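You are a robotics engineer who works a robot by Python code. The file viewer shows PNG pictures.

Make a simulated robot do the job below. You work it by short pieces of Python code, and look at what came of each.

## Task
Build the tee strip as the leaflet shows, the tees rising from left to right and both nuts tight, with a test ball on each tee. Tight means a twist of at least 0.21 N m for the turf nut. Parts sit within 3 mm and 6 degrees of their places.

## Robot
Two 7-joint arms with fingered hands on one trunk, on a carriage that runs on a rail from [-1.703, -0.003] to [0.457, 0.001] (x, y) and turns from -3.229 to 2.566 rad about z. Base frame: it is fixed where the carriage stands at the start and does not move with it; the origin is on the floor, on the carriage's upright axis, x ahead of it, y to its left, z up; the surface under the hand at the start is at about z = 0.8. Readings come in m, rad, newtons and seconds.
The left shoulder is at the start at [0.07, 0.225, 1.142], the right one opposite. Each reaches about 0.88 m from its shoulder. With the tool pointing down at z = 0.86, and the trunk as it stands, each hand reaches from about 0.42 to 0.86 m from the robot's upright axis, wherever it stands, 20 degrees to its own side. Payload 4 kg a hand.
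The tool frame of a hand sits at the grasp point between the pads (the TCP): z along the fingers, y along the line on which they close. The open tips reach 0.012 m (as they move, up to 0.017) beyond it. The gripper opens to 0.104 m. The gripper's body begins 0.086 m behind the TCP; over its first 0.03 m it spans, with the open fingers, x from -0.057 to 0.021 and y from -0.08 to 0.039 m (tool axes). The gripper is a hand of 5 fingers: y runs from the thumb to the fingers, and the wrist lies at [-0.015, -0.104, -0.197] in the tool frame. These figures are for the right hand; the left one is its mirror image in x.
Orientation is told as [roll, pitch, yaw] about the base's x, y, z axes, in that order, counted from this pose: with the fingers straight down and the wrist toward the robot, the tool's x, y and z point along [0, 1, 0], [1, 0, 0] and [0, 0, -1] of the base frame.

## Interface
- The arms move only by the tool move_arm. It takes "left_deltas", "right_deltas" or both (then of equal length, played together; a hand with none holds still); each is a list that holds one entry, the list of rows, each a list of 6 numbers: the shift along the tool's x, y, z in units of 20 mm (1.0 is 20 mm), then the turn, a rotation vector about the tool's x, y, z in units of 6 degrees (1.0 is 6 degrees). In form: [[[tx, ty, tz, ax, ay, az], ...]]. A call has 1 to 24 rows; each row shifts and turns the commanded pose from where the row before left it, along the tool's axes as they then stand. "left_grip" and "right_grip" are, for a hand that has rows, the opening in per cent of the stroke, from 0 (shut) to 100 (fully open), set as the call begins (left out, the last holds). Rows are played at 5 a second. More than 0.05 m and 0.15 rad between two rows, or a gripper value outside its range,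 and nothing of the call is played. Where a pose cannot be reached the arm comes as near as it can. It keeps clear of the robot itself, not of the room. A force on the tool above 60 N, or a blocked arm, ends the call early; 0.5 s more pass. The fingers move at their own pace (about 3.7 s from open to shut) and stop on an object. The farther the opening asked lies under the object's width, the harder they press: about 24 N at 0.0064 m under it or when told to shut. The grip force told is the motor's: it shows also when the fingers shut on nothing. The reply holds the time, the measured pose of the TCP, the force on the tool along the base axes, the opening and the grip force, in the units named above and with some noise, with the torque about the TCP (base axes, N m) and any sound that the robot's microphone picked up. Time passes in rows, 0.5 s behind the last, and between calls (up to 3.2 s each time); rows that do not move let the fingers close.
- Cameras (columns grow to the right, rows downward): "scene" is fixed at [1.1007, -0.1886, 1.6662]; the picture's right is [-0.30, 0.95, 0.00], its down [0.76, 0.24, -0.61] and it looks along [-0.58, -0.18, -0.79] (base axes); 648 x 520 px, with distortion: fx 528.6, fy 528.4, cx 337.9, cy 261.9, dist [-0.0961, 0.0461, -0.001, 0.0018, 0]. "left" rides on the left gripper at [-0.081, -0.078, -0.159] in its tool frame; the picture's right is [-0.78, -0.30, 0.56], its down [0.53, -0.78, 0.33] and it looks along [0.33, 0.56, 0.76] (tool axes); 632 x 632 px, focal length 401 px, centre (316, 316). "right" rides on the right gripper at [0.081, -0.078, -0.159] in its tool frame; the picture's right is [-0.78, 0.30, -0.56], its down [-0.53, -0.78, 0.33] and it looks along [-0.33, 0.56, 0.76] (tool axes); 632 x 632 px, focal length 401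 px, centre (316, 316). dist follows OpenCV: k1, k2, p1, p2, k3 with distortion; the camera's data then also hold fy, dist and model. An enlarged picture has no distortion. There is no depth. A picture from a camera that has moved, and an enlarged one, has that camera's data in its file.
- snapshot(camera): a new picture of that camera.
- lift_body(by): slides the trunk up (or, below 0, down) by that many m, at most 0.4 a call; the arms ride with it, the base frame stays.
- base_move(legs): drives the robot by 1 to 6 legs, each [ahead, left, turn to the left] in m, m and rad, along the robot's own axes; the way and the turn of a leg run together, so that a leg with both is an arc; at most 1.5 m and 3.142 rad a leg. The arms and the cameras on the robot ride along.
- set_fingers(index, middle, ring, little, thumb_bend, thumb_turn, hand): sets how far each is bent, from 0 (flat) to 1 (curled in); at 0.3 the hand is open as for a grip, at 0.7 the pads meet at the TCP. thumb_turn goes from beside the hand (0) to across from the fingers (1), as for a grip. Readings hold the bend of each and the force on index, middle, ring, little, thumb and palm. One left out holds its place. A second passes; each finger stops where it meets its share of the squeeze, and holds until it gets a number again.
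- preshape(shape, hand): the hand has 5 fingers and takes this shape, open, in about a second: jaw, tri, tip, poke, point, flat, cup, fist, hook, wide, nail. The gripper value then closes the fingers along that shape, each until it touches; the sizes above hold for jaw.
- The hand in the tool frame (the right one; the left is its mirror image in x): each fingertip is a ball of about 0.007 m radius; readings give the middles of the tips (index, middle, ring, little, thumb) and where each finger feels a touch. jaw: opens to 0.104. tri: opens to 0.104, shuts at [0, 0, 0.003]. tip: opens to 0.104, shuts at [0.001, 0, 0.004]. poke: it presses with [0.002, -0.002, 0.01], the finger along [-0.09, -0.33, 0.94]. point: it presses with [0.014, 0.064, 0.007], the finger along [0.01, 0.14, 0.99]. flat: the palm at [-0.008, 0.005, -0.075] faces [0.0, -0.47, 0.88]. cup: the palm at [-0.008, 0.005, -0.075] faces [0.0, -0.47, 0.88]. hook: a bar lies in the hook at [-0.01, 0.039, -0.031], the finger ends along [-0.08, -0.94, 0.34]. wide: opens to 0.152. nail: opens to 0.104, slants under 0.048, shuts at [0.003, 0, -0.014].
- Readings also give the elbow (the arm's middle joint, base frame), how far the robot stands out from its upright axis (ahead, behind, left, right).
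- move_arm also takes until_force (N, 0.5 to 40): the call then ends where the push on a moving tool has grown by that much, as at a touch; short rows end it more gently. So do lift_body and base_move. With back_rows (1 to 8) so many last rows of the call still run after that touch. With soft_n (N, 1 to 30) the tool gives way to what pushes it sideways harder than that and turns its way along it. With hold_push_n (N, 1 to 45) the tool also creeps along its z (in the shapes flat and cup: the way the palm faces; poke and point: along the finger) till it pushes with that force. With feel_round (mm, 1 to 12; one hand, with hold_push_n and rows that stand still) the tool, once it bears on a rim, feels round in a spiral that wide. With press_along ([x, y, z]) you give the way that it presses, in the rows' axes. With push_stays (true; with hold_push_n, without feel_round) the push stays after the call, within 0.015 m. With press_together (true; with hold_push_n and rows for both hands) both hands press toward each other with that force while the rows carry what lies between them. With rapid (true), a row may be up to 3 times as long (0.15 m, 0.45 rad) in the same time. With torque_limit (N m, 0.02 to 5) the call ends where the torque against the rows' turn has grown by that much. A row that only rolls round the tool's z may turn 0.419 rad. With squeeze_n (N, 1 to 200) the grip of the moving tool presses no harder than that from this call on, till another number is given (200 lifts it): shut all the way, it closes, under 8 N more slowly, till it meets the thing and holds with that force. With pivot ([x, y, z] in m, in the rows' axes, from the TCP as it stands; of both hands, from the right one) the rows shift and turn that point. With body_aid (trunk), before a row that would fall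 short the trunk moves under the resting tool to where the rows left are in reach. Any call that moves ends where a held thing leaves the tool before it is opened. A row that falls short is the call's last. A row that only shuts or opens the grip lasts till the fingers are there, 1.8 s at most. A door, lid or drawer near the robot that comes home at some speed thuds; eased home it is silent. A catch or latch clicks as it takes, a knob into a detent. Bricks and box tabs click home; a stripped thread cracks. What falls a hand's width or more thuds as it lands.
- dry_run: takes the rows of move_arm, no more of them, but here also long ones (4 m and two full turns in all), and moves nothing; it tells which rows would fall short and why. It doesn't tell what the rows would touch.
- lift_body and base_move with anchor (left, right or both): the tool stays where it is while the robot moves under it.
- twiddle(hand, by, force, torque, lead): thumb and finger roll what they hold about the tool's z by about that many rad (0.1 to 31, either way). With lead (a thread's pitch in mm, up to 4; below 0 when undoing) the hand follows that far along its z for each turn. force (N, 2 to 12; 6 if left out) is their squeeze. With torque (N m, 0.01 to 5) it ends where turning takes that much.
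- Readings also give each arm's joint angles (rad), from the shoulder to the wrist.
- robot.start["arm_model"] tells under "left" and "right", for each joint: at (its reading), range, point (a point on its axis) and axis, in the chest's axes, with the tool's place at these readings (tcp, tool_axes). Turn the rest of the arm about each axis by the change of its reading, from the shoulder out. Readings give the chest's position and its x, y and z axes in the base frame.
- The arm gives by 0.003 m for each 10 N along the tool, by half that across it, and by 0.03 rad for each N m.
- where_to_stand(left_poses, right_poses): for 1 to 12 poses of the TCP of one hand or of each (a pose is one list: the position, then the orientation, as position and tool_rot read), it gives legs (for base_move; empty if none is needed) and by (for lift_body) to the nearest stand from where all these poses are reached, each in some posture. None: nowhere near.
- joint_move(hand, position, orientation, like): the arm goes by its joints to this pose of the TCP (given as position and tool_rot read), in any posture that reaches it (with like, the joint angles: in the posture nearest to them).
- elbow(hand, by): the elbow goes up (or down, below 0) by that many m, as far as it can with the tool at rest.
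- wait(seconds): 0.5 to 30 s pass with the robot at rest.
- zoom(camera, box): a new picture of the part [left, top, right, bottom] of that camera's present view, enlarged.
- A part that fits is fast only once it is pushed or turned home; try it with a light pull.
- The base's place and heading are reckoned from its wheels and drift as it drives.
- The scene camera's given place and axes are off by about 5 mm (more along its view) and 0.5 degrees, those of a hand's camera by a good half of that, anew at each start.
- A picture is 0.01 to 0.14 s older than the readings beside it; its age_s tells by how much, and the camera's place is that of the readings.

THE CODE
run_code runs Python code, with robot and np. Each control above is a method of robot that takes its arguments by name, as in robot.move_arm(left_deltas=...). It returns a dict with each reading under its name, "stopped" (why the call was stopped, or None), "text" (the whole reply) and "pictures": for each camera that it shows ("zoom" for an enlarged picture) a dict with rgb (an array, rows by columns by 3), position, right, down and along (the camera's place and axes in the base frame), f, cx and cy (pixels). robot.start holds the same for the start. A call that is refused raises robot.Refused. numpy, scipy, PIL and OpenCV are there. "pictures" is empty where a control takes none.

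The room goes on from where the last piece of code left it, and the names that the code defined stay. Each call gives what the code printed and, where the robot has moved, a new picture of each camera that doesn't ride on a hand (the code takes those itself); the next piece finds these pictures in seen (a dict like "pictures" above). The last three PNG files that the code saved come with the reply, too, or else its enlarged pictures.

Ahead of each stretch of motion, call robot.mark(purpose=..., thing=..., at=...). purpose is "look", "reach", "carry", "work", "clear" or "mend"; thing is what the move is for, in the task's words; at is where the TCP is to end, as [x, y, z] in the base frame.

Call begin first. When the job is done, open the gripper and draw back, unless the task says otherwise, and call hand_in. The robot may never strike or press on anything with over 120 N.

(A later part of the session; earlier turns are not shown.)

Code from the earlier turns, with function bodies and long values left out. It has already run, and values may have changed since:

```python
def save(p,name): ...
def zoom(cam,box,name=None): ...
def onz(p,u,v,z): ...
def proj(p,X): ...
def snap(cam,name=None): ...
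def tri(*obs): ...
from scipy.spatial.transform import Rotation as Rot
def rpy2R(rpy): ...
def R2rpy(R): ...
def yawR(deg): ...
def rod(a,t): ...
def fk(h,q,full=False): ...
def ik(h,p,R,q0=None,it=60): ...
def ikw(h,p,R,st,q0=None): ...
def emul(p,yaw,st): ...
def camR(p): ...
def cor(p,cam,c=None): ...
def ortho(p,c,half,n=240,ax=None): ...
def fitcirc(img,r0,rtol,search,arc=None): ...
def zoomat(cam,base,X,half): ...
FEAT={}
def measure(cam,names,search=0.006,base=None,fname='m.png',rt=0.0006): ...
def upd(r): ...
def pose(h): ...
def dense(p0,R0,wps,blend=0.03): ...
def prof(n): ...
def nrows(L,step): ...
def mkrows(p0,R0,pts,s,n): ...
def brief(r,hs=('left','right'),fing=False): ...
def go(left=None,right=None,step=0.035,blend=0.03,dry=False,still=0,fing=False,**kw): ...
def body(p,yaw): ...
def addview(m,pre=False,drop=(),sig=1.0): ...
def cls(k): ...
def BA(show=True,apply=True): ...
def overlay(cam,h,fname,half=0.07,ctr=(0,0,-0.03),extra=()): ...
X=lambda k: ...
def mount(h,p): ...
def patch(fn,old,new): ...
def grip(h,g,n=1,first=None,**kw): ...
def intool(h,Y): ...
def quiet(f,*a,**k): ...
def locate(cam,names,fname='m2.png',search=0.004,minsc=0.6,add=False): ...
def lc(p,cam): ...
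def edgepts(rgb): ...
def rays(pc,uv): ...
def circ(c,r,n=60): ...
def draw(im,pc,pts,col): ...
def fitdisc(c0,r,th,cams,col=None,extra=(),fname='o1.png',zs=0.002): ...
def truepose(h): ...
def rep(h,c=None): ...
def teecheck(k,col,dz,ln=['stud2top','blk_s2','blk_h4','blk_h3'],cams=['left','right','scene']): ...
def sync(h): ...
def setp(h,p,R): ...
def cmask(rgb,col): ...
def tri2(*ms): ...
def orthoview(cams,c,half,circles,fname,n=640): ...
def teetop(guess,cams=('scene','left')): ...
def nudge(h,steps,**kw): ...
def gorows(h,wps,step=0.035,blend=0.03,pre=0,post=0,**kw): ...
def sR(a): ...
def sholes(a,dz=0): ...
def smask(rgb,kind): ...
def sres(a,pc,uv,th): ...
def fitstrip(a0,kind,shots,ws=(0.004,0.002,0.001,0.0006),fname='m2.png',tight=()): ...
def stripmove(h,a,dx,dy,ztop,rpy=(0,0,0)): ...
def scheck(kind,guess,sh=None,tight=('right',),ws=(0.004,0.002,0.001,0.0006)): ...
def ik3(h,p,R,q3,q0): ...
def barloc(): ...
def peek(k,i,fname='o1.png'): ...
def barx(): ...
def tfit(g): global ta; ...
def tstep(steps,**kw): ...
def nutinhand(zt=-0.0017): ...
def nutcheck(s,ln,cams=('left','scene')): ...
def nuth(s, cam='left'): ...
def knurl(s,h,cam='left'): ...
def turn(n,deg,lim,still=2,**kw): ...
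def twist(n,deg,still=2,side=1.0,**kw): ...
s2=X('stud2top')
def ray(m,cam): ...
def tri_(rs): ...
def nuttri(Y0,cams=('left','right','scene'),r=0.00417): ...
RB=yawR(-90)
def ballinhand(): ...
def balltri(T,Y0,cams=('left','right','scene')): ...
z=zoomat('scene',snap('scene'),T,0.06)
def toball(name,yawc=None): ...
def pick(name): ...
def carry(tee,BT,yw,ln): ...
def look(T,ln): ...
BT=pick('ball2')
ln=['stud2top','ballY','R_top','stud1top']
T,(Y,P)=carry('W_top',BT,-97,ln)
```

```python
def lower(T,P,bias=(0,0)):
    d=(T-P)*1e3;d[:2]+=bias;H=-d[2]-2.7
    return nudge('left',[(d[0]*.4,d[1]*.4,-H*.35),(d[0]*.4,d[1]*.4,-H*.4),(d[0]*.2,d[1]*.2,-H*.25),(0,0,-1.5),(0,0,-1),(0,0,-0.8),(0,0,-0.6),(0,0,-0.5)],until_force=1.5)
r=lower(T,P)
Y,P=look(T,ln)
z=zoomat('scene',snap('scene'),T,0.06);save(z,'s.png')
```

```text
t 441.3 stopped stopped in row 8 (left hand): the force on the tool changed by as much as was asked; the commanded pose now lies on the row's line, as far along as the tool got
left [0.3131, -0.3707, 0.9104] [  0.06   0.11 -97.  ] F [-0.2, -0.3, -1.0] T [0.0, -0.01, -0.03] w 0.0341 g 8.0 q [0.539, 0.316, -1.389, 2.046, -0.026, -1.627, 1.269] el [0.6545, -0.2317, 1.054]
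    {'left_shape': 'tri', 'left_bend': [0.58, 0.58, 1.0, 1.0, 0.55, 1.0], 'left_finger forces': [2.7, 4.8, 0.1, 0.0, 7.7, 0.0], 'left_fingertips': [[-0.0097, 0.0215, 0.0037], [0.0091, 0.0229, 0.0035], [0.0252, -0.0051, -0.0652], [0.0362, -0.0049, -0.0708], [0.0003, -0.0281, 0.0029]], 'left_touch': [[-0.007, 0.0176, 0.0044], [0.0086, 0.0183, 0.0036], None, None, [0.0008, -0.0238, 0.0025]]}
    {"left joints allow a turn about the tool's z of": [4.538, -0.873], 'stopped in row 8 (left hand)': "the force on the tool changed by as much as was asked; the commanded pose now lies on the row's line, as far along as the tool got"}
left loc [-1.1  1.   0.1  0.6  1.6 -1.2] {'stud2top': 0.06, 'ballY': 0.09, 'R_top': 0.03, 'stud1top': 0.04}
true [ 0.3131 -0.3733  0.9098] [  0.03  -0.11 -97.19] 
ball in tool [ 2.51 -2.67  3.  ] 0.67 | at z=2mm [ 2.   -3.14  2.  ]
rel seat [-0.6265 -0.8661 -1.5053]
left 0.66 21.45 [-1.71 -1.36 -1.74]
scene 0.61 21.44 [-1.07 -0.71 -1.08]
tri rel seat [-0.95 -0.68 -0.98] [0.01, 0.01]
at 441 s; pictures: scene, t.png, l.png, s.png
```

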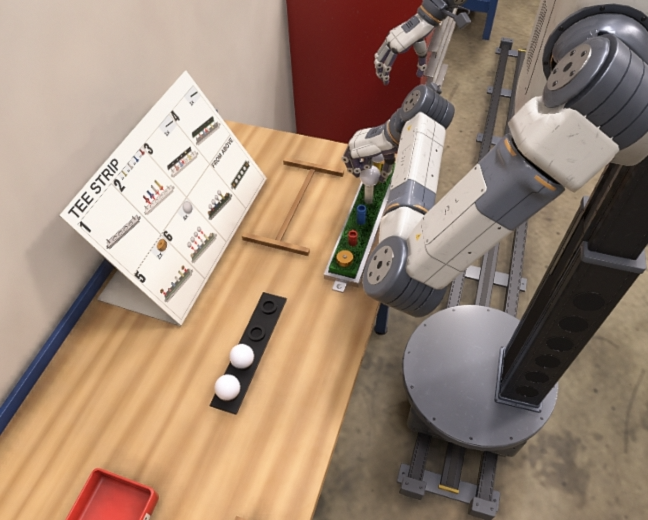

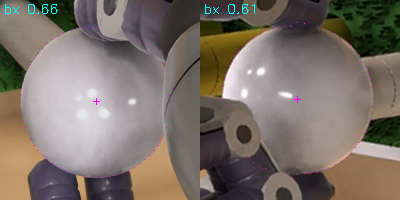

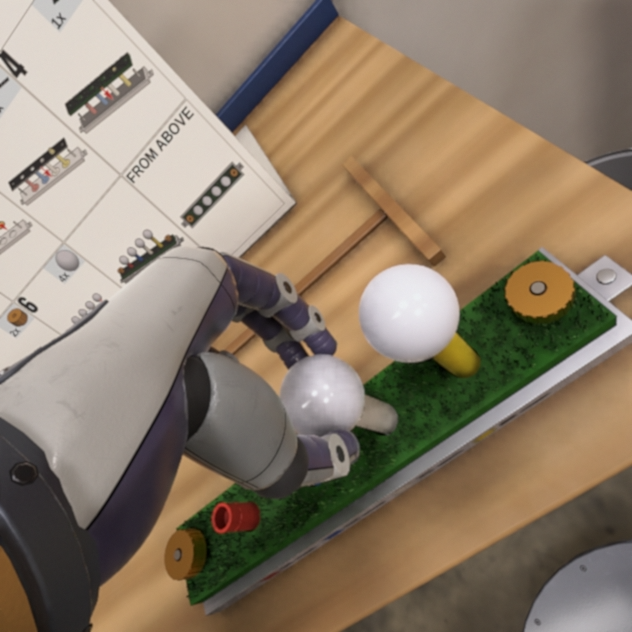

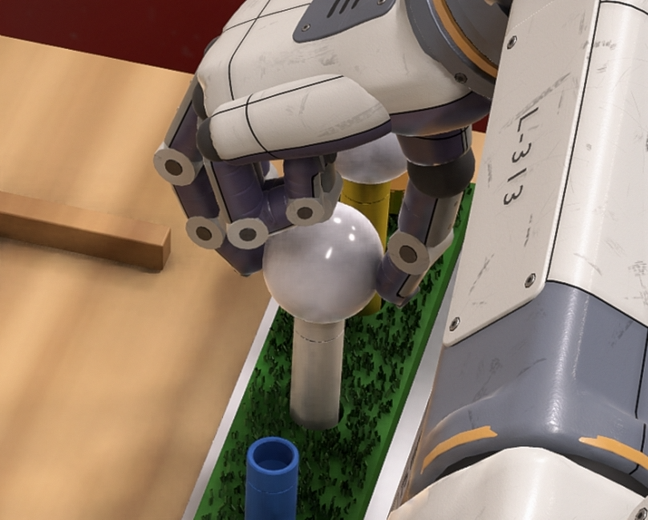

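```python
robot.mark(purpose='clear',thing='test ball',at=(T+[0,0,0.06]).tolist())
r=grip('left',62,1)
Y,P=look(T,ln)
z=zoomat('scene',snap('scene'),T,0.06);save(z,'s.png')
```

```text
t 442.9 stopped None
left [0.313, -0.3708, 0.9103] [  0.06   0.11 -97.  ] F [1.0, -0.8, 0.9] T [-0.02, -0.03, 0.02] w 0.0653 g 0.0 q [0.539, 0.316, -1.389, 2.046, -0.028, -1.627, 1.269] el [0.6545, -0.2317, 1.054]
    {'left_shape': 'tri', 'left_bend': [0.45, 0.45, 0.96, 0.96, 0.44, 0.99], 'left_finger forces': [0.0, 0.0, 0.1, 0.0, 0.1, 0.0], 'left_fingertips': [[-0.0094, 0.0385, 0.0037], [0.0089, 0.0389, 0.0035], [0.0252, -0.0074, -0.0568], [0.0377, -0.008, -0.0618], [0.0, -0.0396, 0.0036]]}
    {'left_mean force': [0.0, 0.19, -0.05], 'right_mean force': [-0.07, 0.02, 0.06], "left joints allow a turn about the tool's z of": [4.538, -0.873]}
left loc [-1.   1.1  0.1  0.6  1.6 -1.2] {'stud2top': 0.05, 'ballY': 0.09, 'R_top': 0.04, 'stud1top': 0.05}
true [ 0.313  -0.3734  0.9097] [  0.03  -0.12 -97.19] 
ball in tool [ 2.57 -3.19  2.58] 0.77 | at z=2mm [ 2.27 -3.46  2.  ]
rel seat [-0.6118 -0.3791 -1.2045]
left 0.78 21.47 [-1.67 -0.86 -1.44]
scene 0.68 21.46 [-0.79 -0.43 -1.01]
tri rel seat [-0.75 -0.37 -1.01] [0.06, 0.06]
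at 443 s; pictures: scene, t.png, l.png, s.png
```

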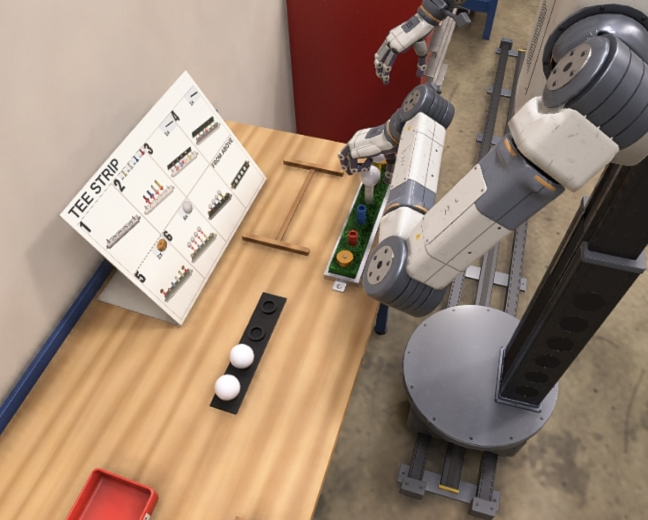

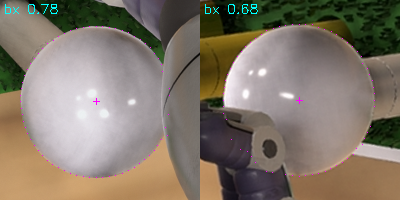

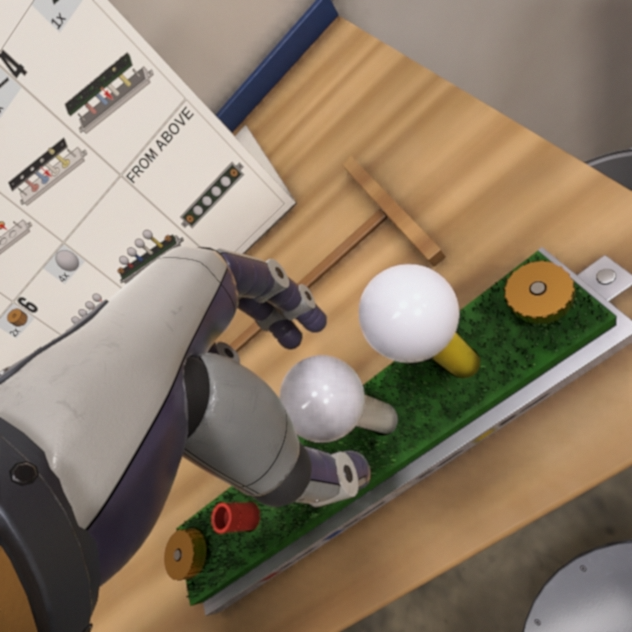

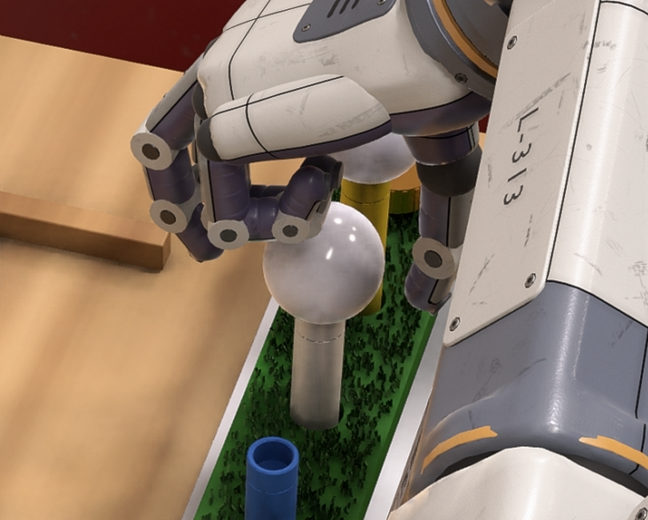

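```python
FEAT['ballW']=[P.copy(),0.02135,'s'];FEAT['ballY'][0]=np.array([0.2551,-0.3704,0.9204])
RB=yawR(-82)
B,m=toball('ball3')
```

```text
true [ 0.313  -0.3734  0.9097] [  0.03  -0.12 -97.19]
t 446.9 stopped None
left [0.7457, -0.4817, 0.8764] [ -0.11   0.17 -81.99] F [-0.4, -0.1, 0.9] T [-0.01, -0.01, -0.01] w 0.0653 g 0.1 q [0.426, 1.208, -0.997, 1.775, 0.489, -0.707, 1.051] el [0.8735, -0.1214, 1.2158]
    {'left_shape': 'tri', 'left_bend': [0.45, 0.45, 0.95, 0.96, 0.44, 0.99], 'left_finger forces': [0.0, 0.0, 0.1, 0.0, 0.0, 0.1], 'left_fingertips': [[-0.0094, 0.0385, 0.0037], [0.0089, 0.0389, 0.0035], [0.025, -0.0075, -0.0552], [0.0377, -0.008, -0.0618], [0.0, -0.0396, 0.0036]]}
    {"left joints allow a turn about the tool's z of": [0.349, -2.443]}
ball3      [ 0.7456 -0.4843  0.8313] d [-0.  -0.1  0. ] r 21.36 sc 0.76
ballY      [ 0.2551 -0.3704  0.9205] d [-0.  -0.   0.1] r 21.43 sc 0.83
ballW      [ 0.3157 -0.3705  0.9074] d [-0.1 -0.   0.1] r 21.40 sc 0.82
left loc [ 0.   1.1 -0.2 -1.   0.   0.1] {'ball3': 0.01}
true [ 0.7461 -0.4834  0.8747] [ -0.02   0.1  -82.03] [-0.0006  0.0008  0.0435]
at 447 s; pictures: scene, m1.png, m2.png, l.png
```

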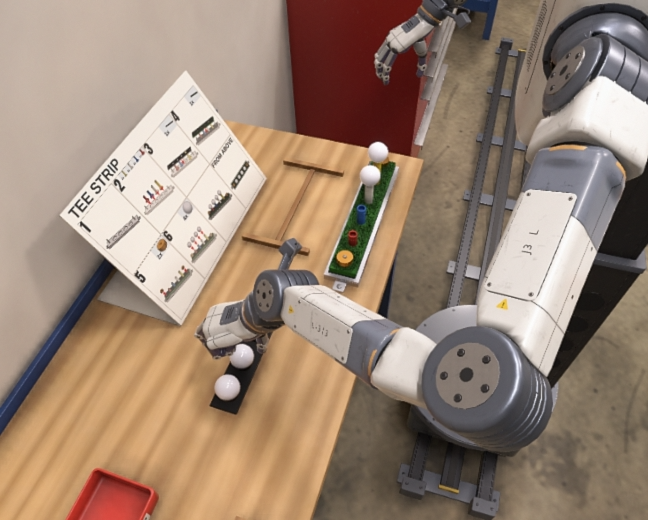

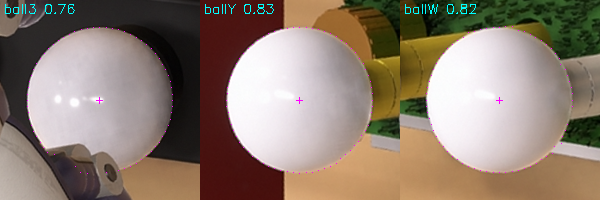

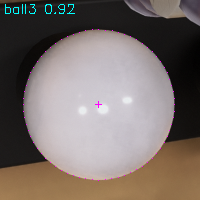

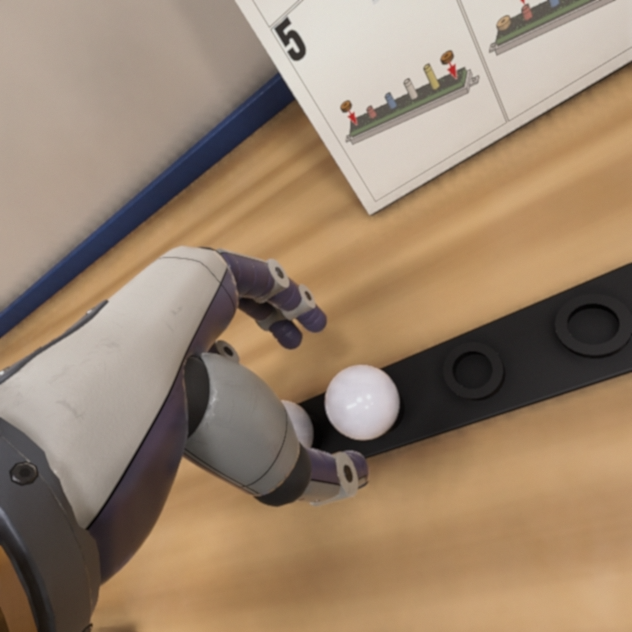

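```python
BT=pick('ball3')
ln=['ballW','ballY','R_top','stud1top']
T,(Y,P)=carry('B_top',BT,-93,ln)
```

```text
true [ 0.7461 -0.4834  0.8747] [ -0.02   0.1  -82.03]
t 448.3 stopped None
left [0.7438, -0.4825, 0.8359] [  0.     0.06 -81.99] F [-0.3, 0.1, 0.0] T [0.02, -0.04, 0.02] w 0.0653 g 0.1 q [0.382, 1.129, -1.002, 1.672, 0.41, -0.649, 1.07] el [0.8649, -0.1242, 1.1907]
    {'left_shape': 'tri', 'left_bend': [0.45, 0.45, 0.95, 0.96, 0.44, 0.99], 'left_finger forces': [0.0, 0.0, 0.0, 0.0, 0.0, 0.1], 'left_fingertips': [[-0.0094, 0.0385, 0.0037], [0.0089, 0.0389, 0.0035], [0.025, -0.0075, -0.0552], [0.0377, -0.008, -0.0618], [0.0, -0.0396, 0.0036]]}
    {"left joints allow a turn about the tool's z of": [0.349, -2.793]}
left loc [-0.5  1.1 -0.2 -0.8 -0.4  0.1] {'ball3': 0.02}
ball in tool [0.6  1.11 3.45] 0.87 | at z=2mm [-0.12  0.4   2.  ]
t 450.3 stopped None
left [0.7437, -0.4825, 0.8361] [  0.     0.06 -81.99] F [-0.4, 0.2, 0.1] T [0.0, -0.02, -0.01] w 0.0357 g 8.3 q [0.382, 1.129, -1.0, 1.672, 0.41, -0.651, 1.07] el [0.8649, -0.1242, 1.1907]
    {'left_shape': 'tri', 'left_bend': [0.57, 0.57, 1.0, 1.0, 0.55, 1.0], 'left_finger forces': [3.8, 4.5, 0.0, 0.1, 7.7, 0.1], 'left_fingertips': [[-0.0093, 0.0228, 0.0041], [0.0091, 0.0235, 0.0036], [0.0256, -0.0063, -0.0643], [0.0371, -0.006, -0.0692], [0.0001, -0.0279, 0.0035]], 'left_touch': [[-0.0065, 0.0187, 0.0045], [0.0072, 0.0188, 0.0045], None, None, [0.0004, -0.0232, 0.0027]]}
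    {'left_mean force': [0.02, -0.34, 0.19], 'right_mean force': [0.0, 0.07, -0.07], "left joints allow a turn about the tool's z of": [0.349, -2.793]}
ball in tool [ 0.51 -2.07  2.36] 0.75 | at z=2mm [ 0.33 -2.25  2.  ]
true [ 0.7449 -0.4833  0.835 ] [  0.05  -0.02 -81.99]
t 454.2 stopped None
left [0.3789, -0.3733, 0.9125] [  0.06  -0.06 -93.05] F [-0.3, 0.0, -0.8] T [0.0, 0.02, -0.01] w 0.0326 g 7.9 q [0.468, 0.49, -1.306, 2.162, -0.037, -1.599, 1.267] el [0.709, -0.2048, 1.0618]
    {'left_shape': 'tri', 'left_bend': [0.58, 0.57, 1.0, 1.0, 0.56, 1.0], 'left_finger forces': [3.4, 4.3, 0.0, 0.1, 7.6, 0.1], 'left_fingertips': [[-0.0098, 0.0234, 0.0037], [0.0087, 0.0225, 0.0038], [0.0251, -0.0044, -0.0662], [0.0375, -0.0062, -0.07], [0.0, -0.0291, 0.0025]], 'left_touch': [[-0.0081, 0.0187, 0.0038], [0.0076, 0.0191, 0.004], None, None, [0.0002, -0.0227, 0.0042]]}
    {"left joints allow a turn about the tool's z of": [4.712, -1.047]}
left loc [-0.4  0.4  0.5  0.1  0.6 -0.8] {'ballW': 0.08, 'ballY': 0.06, 'stud1top': 0.03}
true [ 0.3795 -0.3743  0.9109] [  0.12  -0.17 -93.04] 
ball in tool [ 0.59 -2.43  3.1 ] 0.71 | at z=2mm [ 0.05 -2.95  2.  ]
rel seat [ 0.8038 -2.0764 12.8423]
left 0.71 21.53 [ 0.47 -2.26 12.77]
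scene 0.53 21.34 [ 0.68 -1.88 12.91]
tri rel seat [ 0.72 -1.94 13.  ] [0.09, 0.09]
at 454 s; pictures: scene, m3.png, t.png, l.png
```

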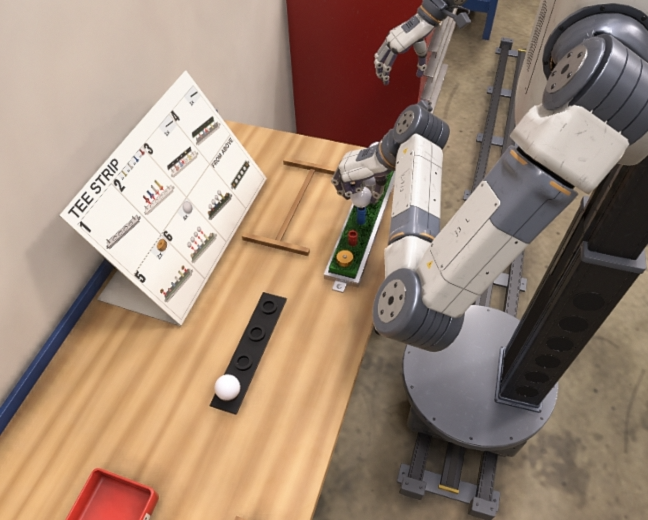

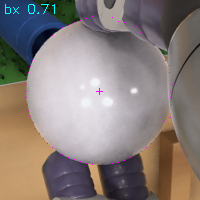

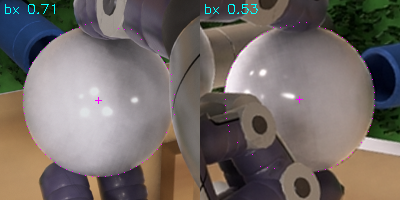

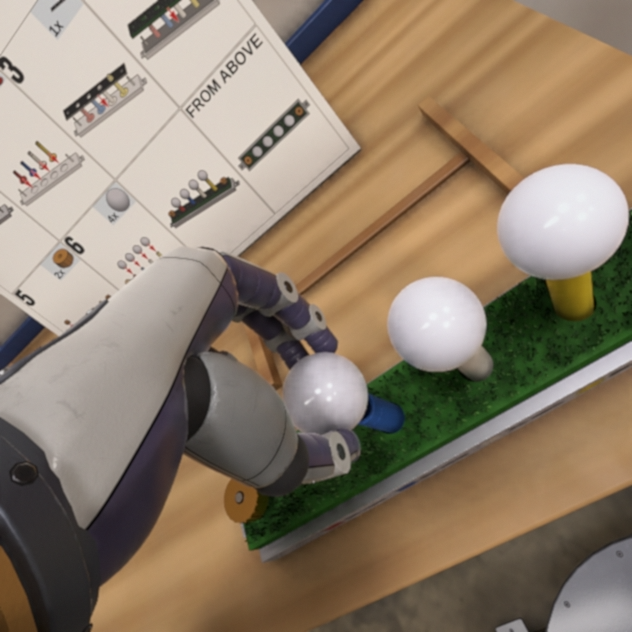

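```python
r=lower(T-[0,0,0.0004],P,bias=(0.2,0.1))
Y,P=look(T,ln)
z=zoomat('scene',snap('scene'),T,0.06);save(z,'s.png')
```

```text
t 456.3 stopped stopped in row 8 (left hand): the force on the tool changed by as much as was asked; the commanded pose now lies on the row's line, as far along as the tool got
left [0.379, -0.3709, 0.8984] [  0.06  -0.17 -93.05] F [0.5, -0.6, 1.0] T [0.02, 0.0, -0.02] w 0.0328 g 7.9 q [0.447, 0.492, -1.318, 2.135, -0.063, -1.566, 1.278] el [0.7073, -0.1943, 1.0573]
    {'left_shape': 'tri', 'left_bend': [0.58, 0.57, 1.0, 1.0, 0.56, 1.0], 'left_finger forces': [3.6, 4.1, 0.0, 0.0, 7.8, 0.0], 'left_fingertips': [[-0.0098, 0.0234, 0.0037], [0.0087, 0.0225, 0.0038], [0.0251, -0.0044, -0.0662], [0.0375, -0.0062, -0.07], [-0.0015, -0.0287, 0.0035]], 'left_touch': [[-0.008, 0.0181, 0.0044], [0.0074, 0.0184, 0.0035], None, None, [0.0007, -0.0233, 0.0048]]}
    {"left joints allow a turn about the tool's z of": [4.712, -1.047], 'stopped in row 8 (left hand)': "the force on the tool changed by as much as was asked; the commanded pose now lies on the row's line, as far along as the tool got"}
left loc [-0.8 -0.9 -0.7  0.6 -0.  -0.7] {'ballW': 0.05, 'ballY': 0.06, 'stud1top': 0.01}
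true [ 0.3786 -0.3714  0.8975] [  0.05  -0.19 -93.06] 
ball in tool [ 0.39 -2.22  3.64] 0.72 | at z=2mm [-0.42 -2.99  2.  ]
rel seat [-0.2724  0.6098 -1.1121]
left 0.73 21.39 [-0.37  1.58 -1.65]
scene 0.54 21.38 [-0.83  0.79 -0.63]
tri rel seat [-0.59  0.88 -0.39] [0.04, 0.04]
at 456 s; pictures: scene, t.png, l.png, s.png
```

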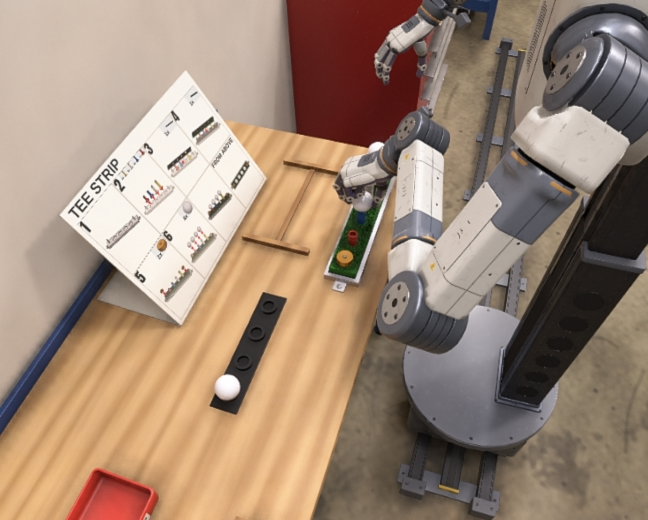

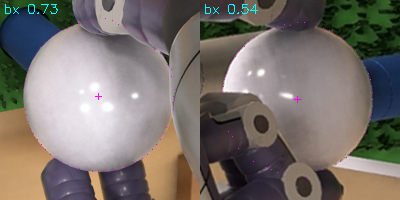

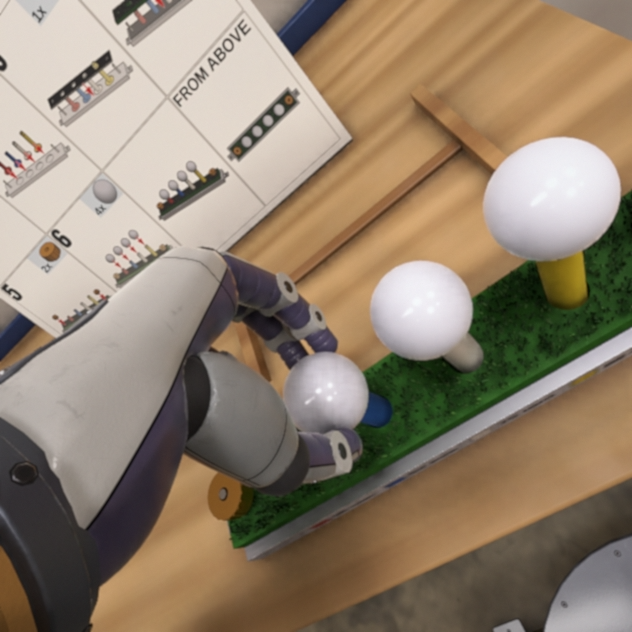

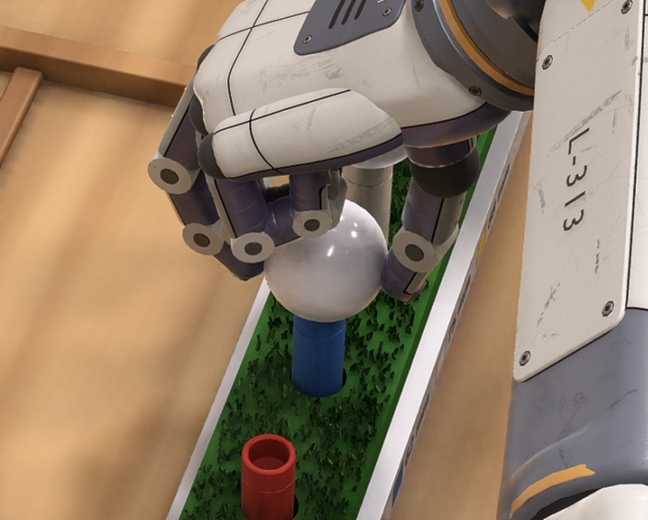

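```python
robot.mark(purpose='clear',thing='test ball',at=(T+[0,0,0.06]).tolist())
r=grip('left',62,1)
Y,P=look(T,ln)
assert P is not None and np.linalg.norm(P-T)<0.002
FEAT['ballB']=[P.copy(),0.02135,'s']
RB=yawR(-74)
B,m=toball('ball4')
```

```text
t 457.9 stopped None
left [0.379, -0.371, 0.8983] [  0.06  -0.17 -93.05] F [-0.5, 0.1, 0.8] T [-0.01, -0.03, 0.0] w 0.0643 g 0.1 q [0.447, 0.492, -1.318, 2.135, -0.063, -1.566, 1.278] el [0.7073, -0.1943, 1.0573]
    {'left_shape': 'tri', 'left_bend': [0.45, 0.45, 0.96, 0.97, 0.46, 0.99], 'left_finger forces': [0.1, 0.0, 0.0, 0.0, 0.0, 0.1], 'left_fingertips': [[-0.0093, 0.04, 0.0033], [0.0095, 0.0406, 0.0041], [0.0246, -0.0079, -0.0563], [0.0376, -0.0075, -0.0631], [0.0005, -0.0411, 0.0019]]}
    {'left_mean force': [-0.01, -0.12, -0.04], 'right_mean force': [-0.06, -0.09, -0.03], "left joints allow a turn about the tool's z of": [4.712, -1.047]}
left loc [-0.8 -1.  -0.7  0.5 -0.1 -0.8] {'ballW': 0.05, 'ballY': 0.06, 'stud1top': 0.01}
true [ 0.3786 -0.3714  0.8974] [  0.05  -0.2  -93.05] 
ball in tool [ 0.43 -1.52  3.27] 0.85 | at z=2mm [-0.21 -2.13  2.  ]
rel seat [-0.2899 -0.1037 -0.8713]
left 0.85 21.39 [-0.39  0.94 -1.45]
scene 0.64 21.35 [-0.5  -0.14 -0.67]
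tri rel seat [-0.41 -0.08 -0.61] [0.05, 0.05]
true [ 0.3786 -0.3714  0.8974] [  0.05  -0.2  -93.05]
t 461.9 stopped None
left [0.8073, -0.4807, 0.8769] [  0.17   0.17 -73.85] F [-0.5, -1.0, 0.1] T [-0.02, 0.0, 0.0] w 0.0643 g 0.0 q [0.386, 1.26, -0.949, 1.689, 0.534, -0.667, 1.098] el [0.88, -0.1099, 1.2278]
    {'left_shape': 'tri', 'left_bend': [0.45, 0.45, 0.95, 0.96, 0.46, 1.0], 'left_finger forces': [0.0, 0.0, 0.0, 0.0, 0.1, 0.0], 'left_fingertips': [[-0.009, 0.0393, 0.0041], [0.0095, 0.0406, 0.0041], [0.0249, -0.0063, -0.0548], [0.0354, -0.0093, -0.0608], [0.0005, -0.0411, 0.0019]]}
    {"left joints allow a turn about the tool's z of": [0.349, -2.793]}
ball4      [ 0.8076 -0.4841  0.8312] d [ 0. -0. -0.] r 21.33 sc 0.68
ballY      [ 0.2551 -0.3704  0.9205] d [-0.  -0.   0.1] r 21.42 sc 0.83
ballW      [ 0.3157 -0.3706  0.9074] d [-0.1 -0.   0.1] r 21.40 sc 0.83
ballB      [ 0.379  -0.3699  0.8944] d [-0.  -0.1  0. ] r 21.36 sc 0.82
left loc [ 0.1  0.3 -0.1 -0.3  0.1  0. ] {'ball4': 0.0}
true [ 0.8087 -0.4807  0.8752] [  0.06   0.1  -73.79] [-0.0021  0.003   0.044 ]
at 462 s; pictures: scene, m1.png, m2.png, l.png
```

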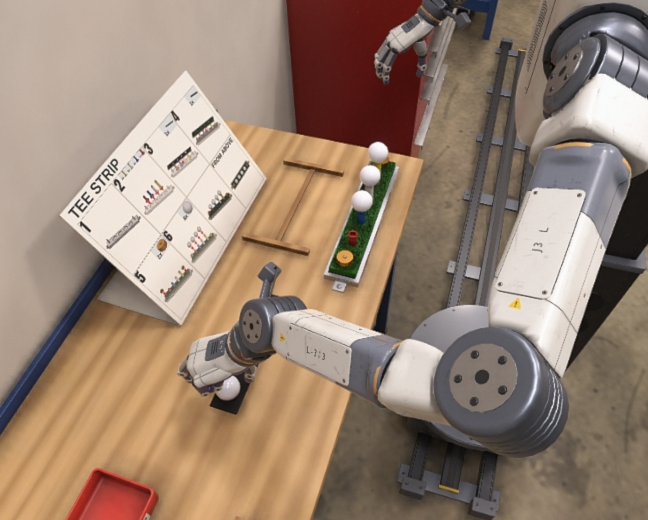

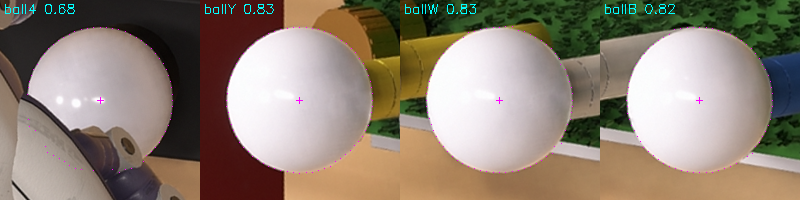

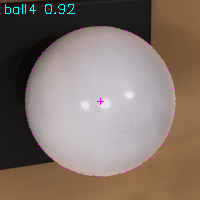

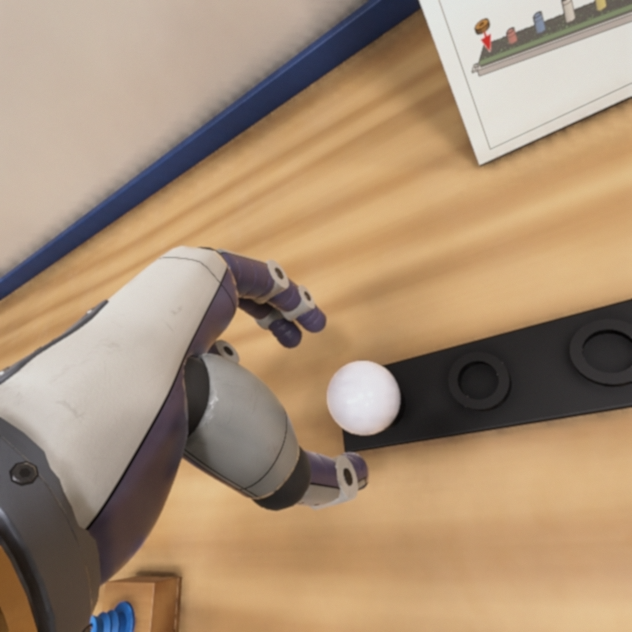

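```python
BT=pick('ball4')
ln=['ballB','ballW','ballY','stud1top']
T,(Y,P)=carry('R_top',BT,-90,ln)
```

```text
true [ 0.8087 -0.4807  0.8752] [  0.06   0.1  -73.79]
t 463.6 stopped None
left [0.8062, -0.4833, 0.8341] [ -0.06   0.23 -73.8 ] F [-0.6, 0.7, 0.8] T [0.06, -0.02, -0.02] w 0.0643 g 0.0 q [0.36, 1.161, -0.955, 1.571, 0.463, -0.616, 1.103] el [0.8674, -0.1157, 1.1988]
    {'left_shape': 'tri', 'left_bend': [0.45, 0.45, 0.95, 0.96, 0.46, 1.0], 'left_finger forces': [0.0, 0.1, 0.1, 0.0, 0.1, 0.0], 'left_fingertips': [[-0.009, 0.0393, 0.0041], [0.0095, 0.0406, 0.0041], [0.0249, -0.0063, -0.0548], [0.0354, -0.0093, -0.0608], [0.0005, -0.0411, 0.0019]]}
    {"left joints allow a turn about the tool's z of": [0.349, -3.142]}
left loc [ 1.1 -0.3  0.   0.2  0.8 -0.1] {'ball4': 0.01}
ball in tool [1.98 0.27 2.24] 0.84 | at z=2mm [1.85 0.15 2.  ]
t 465.4 stopped None
left [0.8064, -0.4836, 0.8346] [ -0.06   0.23 -73.8 ] F [-0.4, -0.2, -0.4] T [0.02, 0.0, 0.02] w 0.0374 g 5.3 q [0.36, 1.161, -0.955, 1.571, 0.463, -0.618, 1.101] el [0.8695, -0.116, 1.1997]
    {'left_shape': 'tri', 'left_bend': [0.56, 0.56, 1.0, 1.0, 0.54, 1.0], 'left_finger forces': [2.3, 3.1, 0.1, 0.0, 4.8, 0.0], 'left_fingertips': [[-0.0092, 0.0254, 0.0032], [0.0089, 0.0262, 0.0037], [0.0253, -0.0071, -0.0621], [0.0368, -0.007, -0.0693], [0.0004, -0.0276, 0.0039]], 'left_touch': [[-0.0072, 0.0199, 0.0044], [0.0074, 0.0208, 0.0043], None, None, [-0.0004, -0.021, 0.0032]]}
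    {'left_mean force': [-0.12, -0.34, 0.31], 'right_mean force': [-0.24, 0.28, -0.09], "left joints allow a turn about the tool's z of": [0.349, -3.142]}
ball in tool [ 1.91 -0.2   3.32] 0.74 | at z=2mm [ 1.24 -0.83  2.  ]
true [ 0.806  -0.4848  0.8337] [ -0.03   0.09 -73.79]
t 469.2 stopped None
left [0.4392, -0.3677, 0.9011] [ -0.06   0.17 -90.41] F [0.3, 0.4, -0.4] T [-0.02, -0.02, -0.01] w 0.037 g 5.4 q [0.372, 0.667, -1.218, 2.225, -0.04, -1.494, 1.271] el [0.7621, -0.1655, 1.0752]
    {'left_shape': 'tri', 'left_bend': [0.56, 0.56, 1.0, 1.0, 0.55, 1.0], 'left_finger forces': [2.0, 3.1, 0.0, 0.0, 5.1, 0.0], 'left_fingertips': [[-0.0092, 0.0254, 0.0032], [0.0089, 0.0262, 0.0037], [0.0248, -0.0046, -0.0652], [0.0372, -0.0058, -0.0696], [0.0004, -0.0276, 0.0039]], 'left_touch': [[-0.007, 0.0195, 0.004], [0.0072, 0.0205, 0.0037], None, None, [-0.0002, -0.0209, 0.004]]}
    {"left joints allow a turn about the tool's z of": [5.061, -1.222]}
left loc [-0.1  0.4  0.  -0.1 -0.2  0.4] {'ballB': 0.02, 'ballW': 0.02}
true [ 0.4403 -0.3693  0.9   ] [ -0.11   0.08 -90.41] 
ball in tool [ 1.8  -0.6   3.08] 0.72 | at z=2mm [ 1.25 -1.12  2.  ]
rel seat [ 1.1377  1.2759 14.1735]
left 0.72 21.38 [ 0.72  0.97 14.11]
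scene 0.53 21.37 [ 0.57  1.47 14.61]
tri rel seat [ 0.72  1.52 14.78] [0.01, 0.01]
at 469 s; pictures: scene, m3.png, t.png, l.png
```

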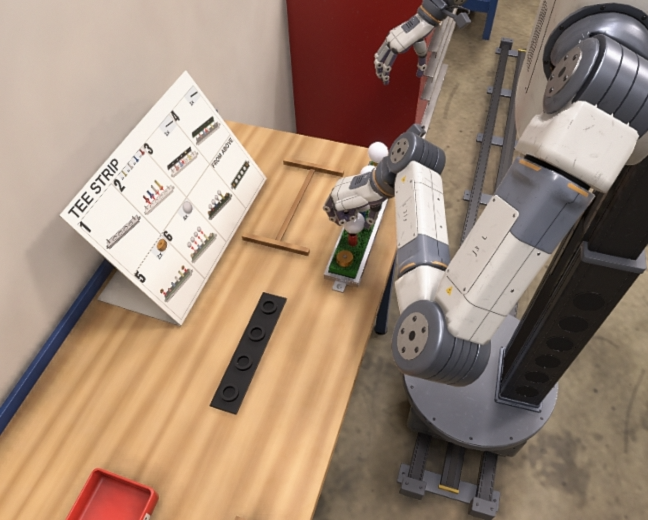

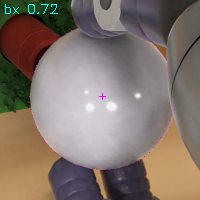

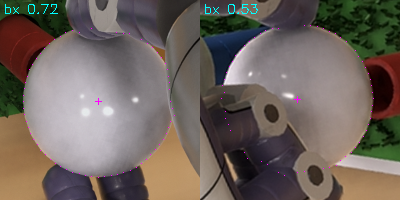

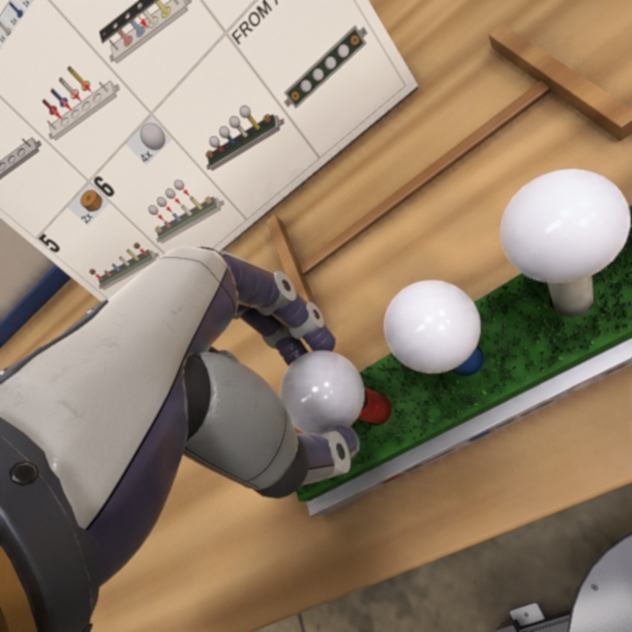

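```python
r=lower(T-[0,0,0.0004],P,bias=(0.2,0.0))
Y,P=look(T,ln)
z=zoomat('scene',snap('scene'),T,0.06);save(z,'s.png')
```

```text
t 471.1 stopped stopped in row 7 (left hand): the force on the tool changed by as much as was asked; the commanded pose now lies on the row's line, as far along as the tool got
left [0.439, -0.3711, 0.8857] [ -0.11   0.11 -90.24] F [1.1, -0.1, 1.4] T [0.01, 0.01, 0.02] w 0.037 g 5.7 q [0.358, 0.656, -1.225, 2.18, -0.061, -1.452, 1.278] el [0.7582, -0.1628, 1.0772]
    {'left_shape': 'tri', 'left_bend': [0.56, 0.56, 1.0, 1.0, 0.55, 1.0], 'left_finger forces': [2.1, 3.1, 0.0, 0.0, 5.1, 0.1], 'left_fingertips': [[-0.0092, 0.0254, 0.0032], [0.0089, 0.0262, 0.0037], [0.0248, -0.0046, -0.0652], [0.0372, -0.0058, -0.0696], [0.0004, -0.0276, 0.0039]], 'left_touch': [[-0.0058, 0.0209, 0.0041], [0.0073, 0.0215, 0.0043], None, None, [0.0002, -0.0216, 0.0032]]}
    {"left joints allow a turn about the tool's z of": [5.061, -1.222], 'stopped in row 7 (left hand)': "the force on the tool changed by as much as was asked; the commanded pose now lies on the row's line, as far along as the tool got"}
left loc [ 0.1 -0.1  0.9  0.1 -0.1  0. ] {'ballB': 0.03, 'ballW': 0.03}
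true [ 0.4389 -0.3718  0.885 ] [ -0.11   0.02 -90.37] 
ball in tool [ 1.94 -0.47  3.14] 0.71 | at z=2mm [ 1.36 -1.02  2.  ]
rel seat [-0.1715 -1.3477 -0.8372]
left 0.72 21.57 [ 0.08 -1.1  -0.83]
scene 0.56 21.39 [-0.79 -0.98 -0.4 ]
tri rel seat [-0.54 -0.94 -0.09] [0.03, 0.03]
at 471 s; pictures: scene, t.png, l.png, s.png
```

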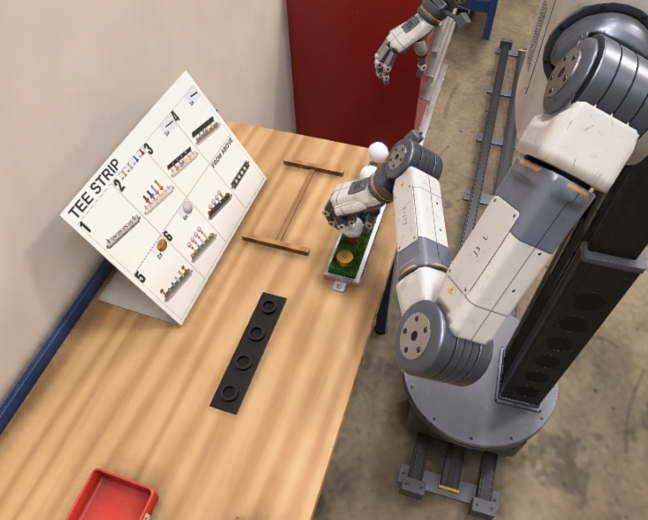

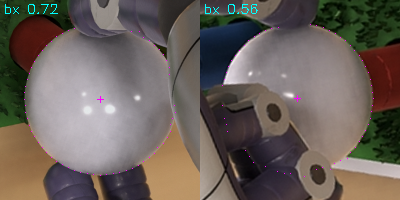

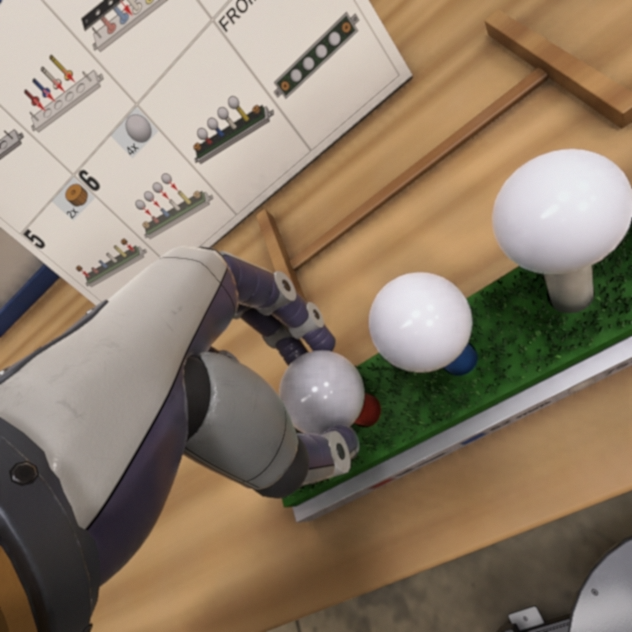

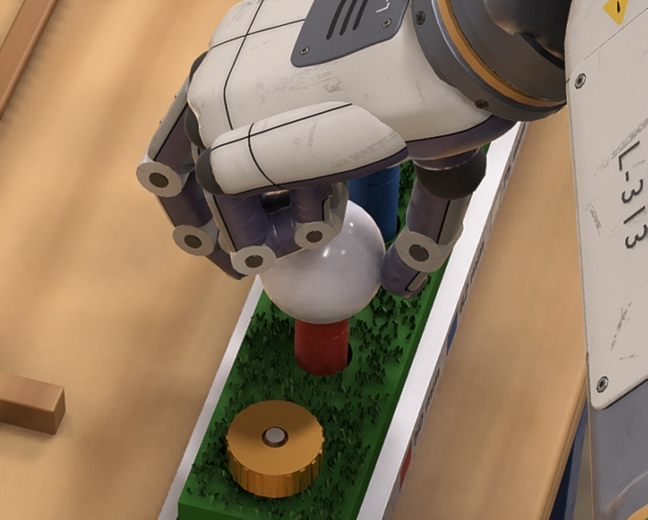

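```python
end=[0.66,-0.44,0.99]
robot.mark(purpose='clear',thing='test ball',at=end)
r=grip('left',62,1)
Y,P=look(T,ln)
assert P is not None and np.linalg.norm(P-T)<0.002
FEAT['ballR']=[P.copy(),0.02135,'s']
p,R=sync('left')
r=gorows('left',[(p+[0,0,0.075],R),(end,yawR(-90))],step=0.035,blend=0.03,left_grip=100)
m=measure('scene',['ballY','ballW','ballB','ballR','stud1top'],fname='m1.png')
nuth(X('stud1top'),'scene');nuth(s2,'right')
S=snap('scene');z=zoomat('scene',S,np.array([0.36,-0.37,0.865]),0.17);save(z,'s.png');snap('left','l.png');snap('right','r.png')
```

```text
t 472.7 stopped None
left [0.439, -0.3712, 0.8855] [ -0.11   0.11 -90.24] F [-0.5, 0.8, -0.4] T [0.01, 0.02, -0.02] w 0.0655 g 0.0 q [0.358, 0.656, -1.225, 2.18, -0.061, -1.452, 1.278] el [0.7582, -0.1628, 1.0772]
    {'left_shape': 'tri', 'left_bend': [0.45, 0.45, 0.96, 0.97, 0.45, 1.0], 'left_finger forces': [0.1, 0.0, 0.0, 0.1, 0.0, 0.0], 'left_fingertips': [[-0.0089, 0.0386, 0.0042], [0.009, 0.039, 0.0041], [0.0245, -0.0058, -0.0574], [0.0357, -0.0065, -0.0634], [-0.0001, -0.0395, 0.0028]]}
    {'left_mean force': [0.06, 0.16, -0.2], 'right_mean force': [0.11, -0.24, -0.1], "left joints allow a turn about the tool's z of": [5.061, -1.222]}
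left loc [ 0.1 -0.1  0.8  0.1 -0.1 -0. ] {'ballB': 0.03, 'ballW': 0.03}
true [ 0.439  -0.3718  0.8849] [ -0.1    0.03 -90.36] 
ball in tool [ 2.16 -1.67  2.68] 0.83 | at z=2mm [ 1.81 -1.99  2.  ]
rel seat [ 0.1353 -0.1791 -0.4969]
left 0.83 21.57 [ 0.28  0.03 -0.52]
scene 0.71 21.37 [-0.02 -0.06 -0.39]
tri rel seat [ 0.04 -0.08 -0.3 ] [0.04, 0.04]
true [ 0.439  -0.3718  0.8849] [ -0.1    0.03 -90.36]
t 475.3 stopped None
left [0.6591, -0.4388, 0.9916] [ -0.17   0.17 -89.84] F [-0.4, -0.7, -0.2] T [0.0, 0.01, 0.02] w 0.098 g 0.1 q [0.431, 1.33, -0.852, 2.227, 0.595, -0.991, 1.026] el [0.8892, -0.105, 1.2531]
    {'left_shape': 'tri', 'left_bend': [0.3, 0.3, 0.95, 0.96, 0.34, 0.97], 'left_finger forces': [0.0, 0.0, 0.1, 0.0, 0.0, 0.1], 'left_fingertips': [[-0.0092, 0.0577, 0.0035], [0.0079, 0.0586, 0.0047], [0.0241, -0.008, -0.0562], [0.0374, -0.008, -0.0624], [-0.0009, -0.0593, 0.0013]]}
    {"left joints allow a turn about the tool's z of": [3.84, -1.92]}
ballY      [ 0.255  -0.3704  0.9205] d [-0.1 -0.   0.1] r 21.42 sc 0.84
ballW      [ 0.3157 -0.3705  0.9074] d [-0.1 -0.   0.1] r 21.41 sc 0.84
ballB      [ 0.3788 -0.3695  0.8944] d [-0.2  0.3  0.1] r 20.98 sc 0.36
ballR      [ 0.4417 -0.3642  0.8805] d [ 0.7  5.8 -1.9] r 20.08 sc 0.23
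stud1top   [ 0.4939 -0.3641  0.8557] d [-1.4  6.   0. ] r 2.31 sc 0.31
nut top over stud top mm -6.92 [np.float64(0.2), np.float64(0.17)]
nut top over stud top mm -1.05 [np.float64(0.79), np.float64(0.88)]
at 475 s; pictures: scene, s.png, l.png, r.png
```

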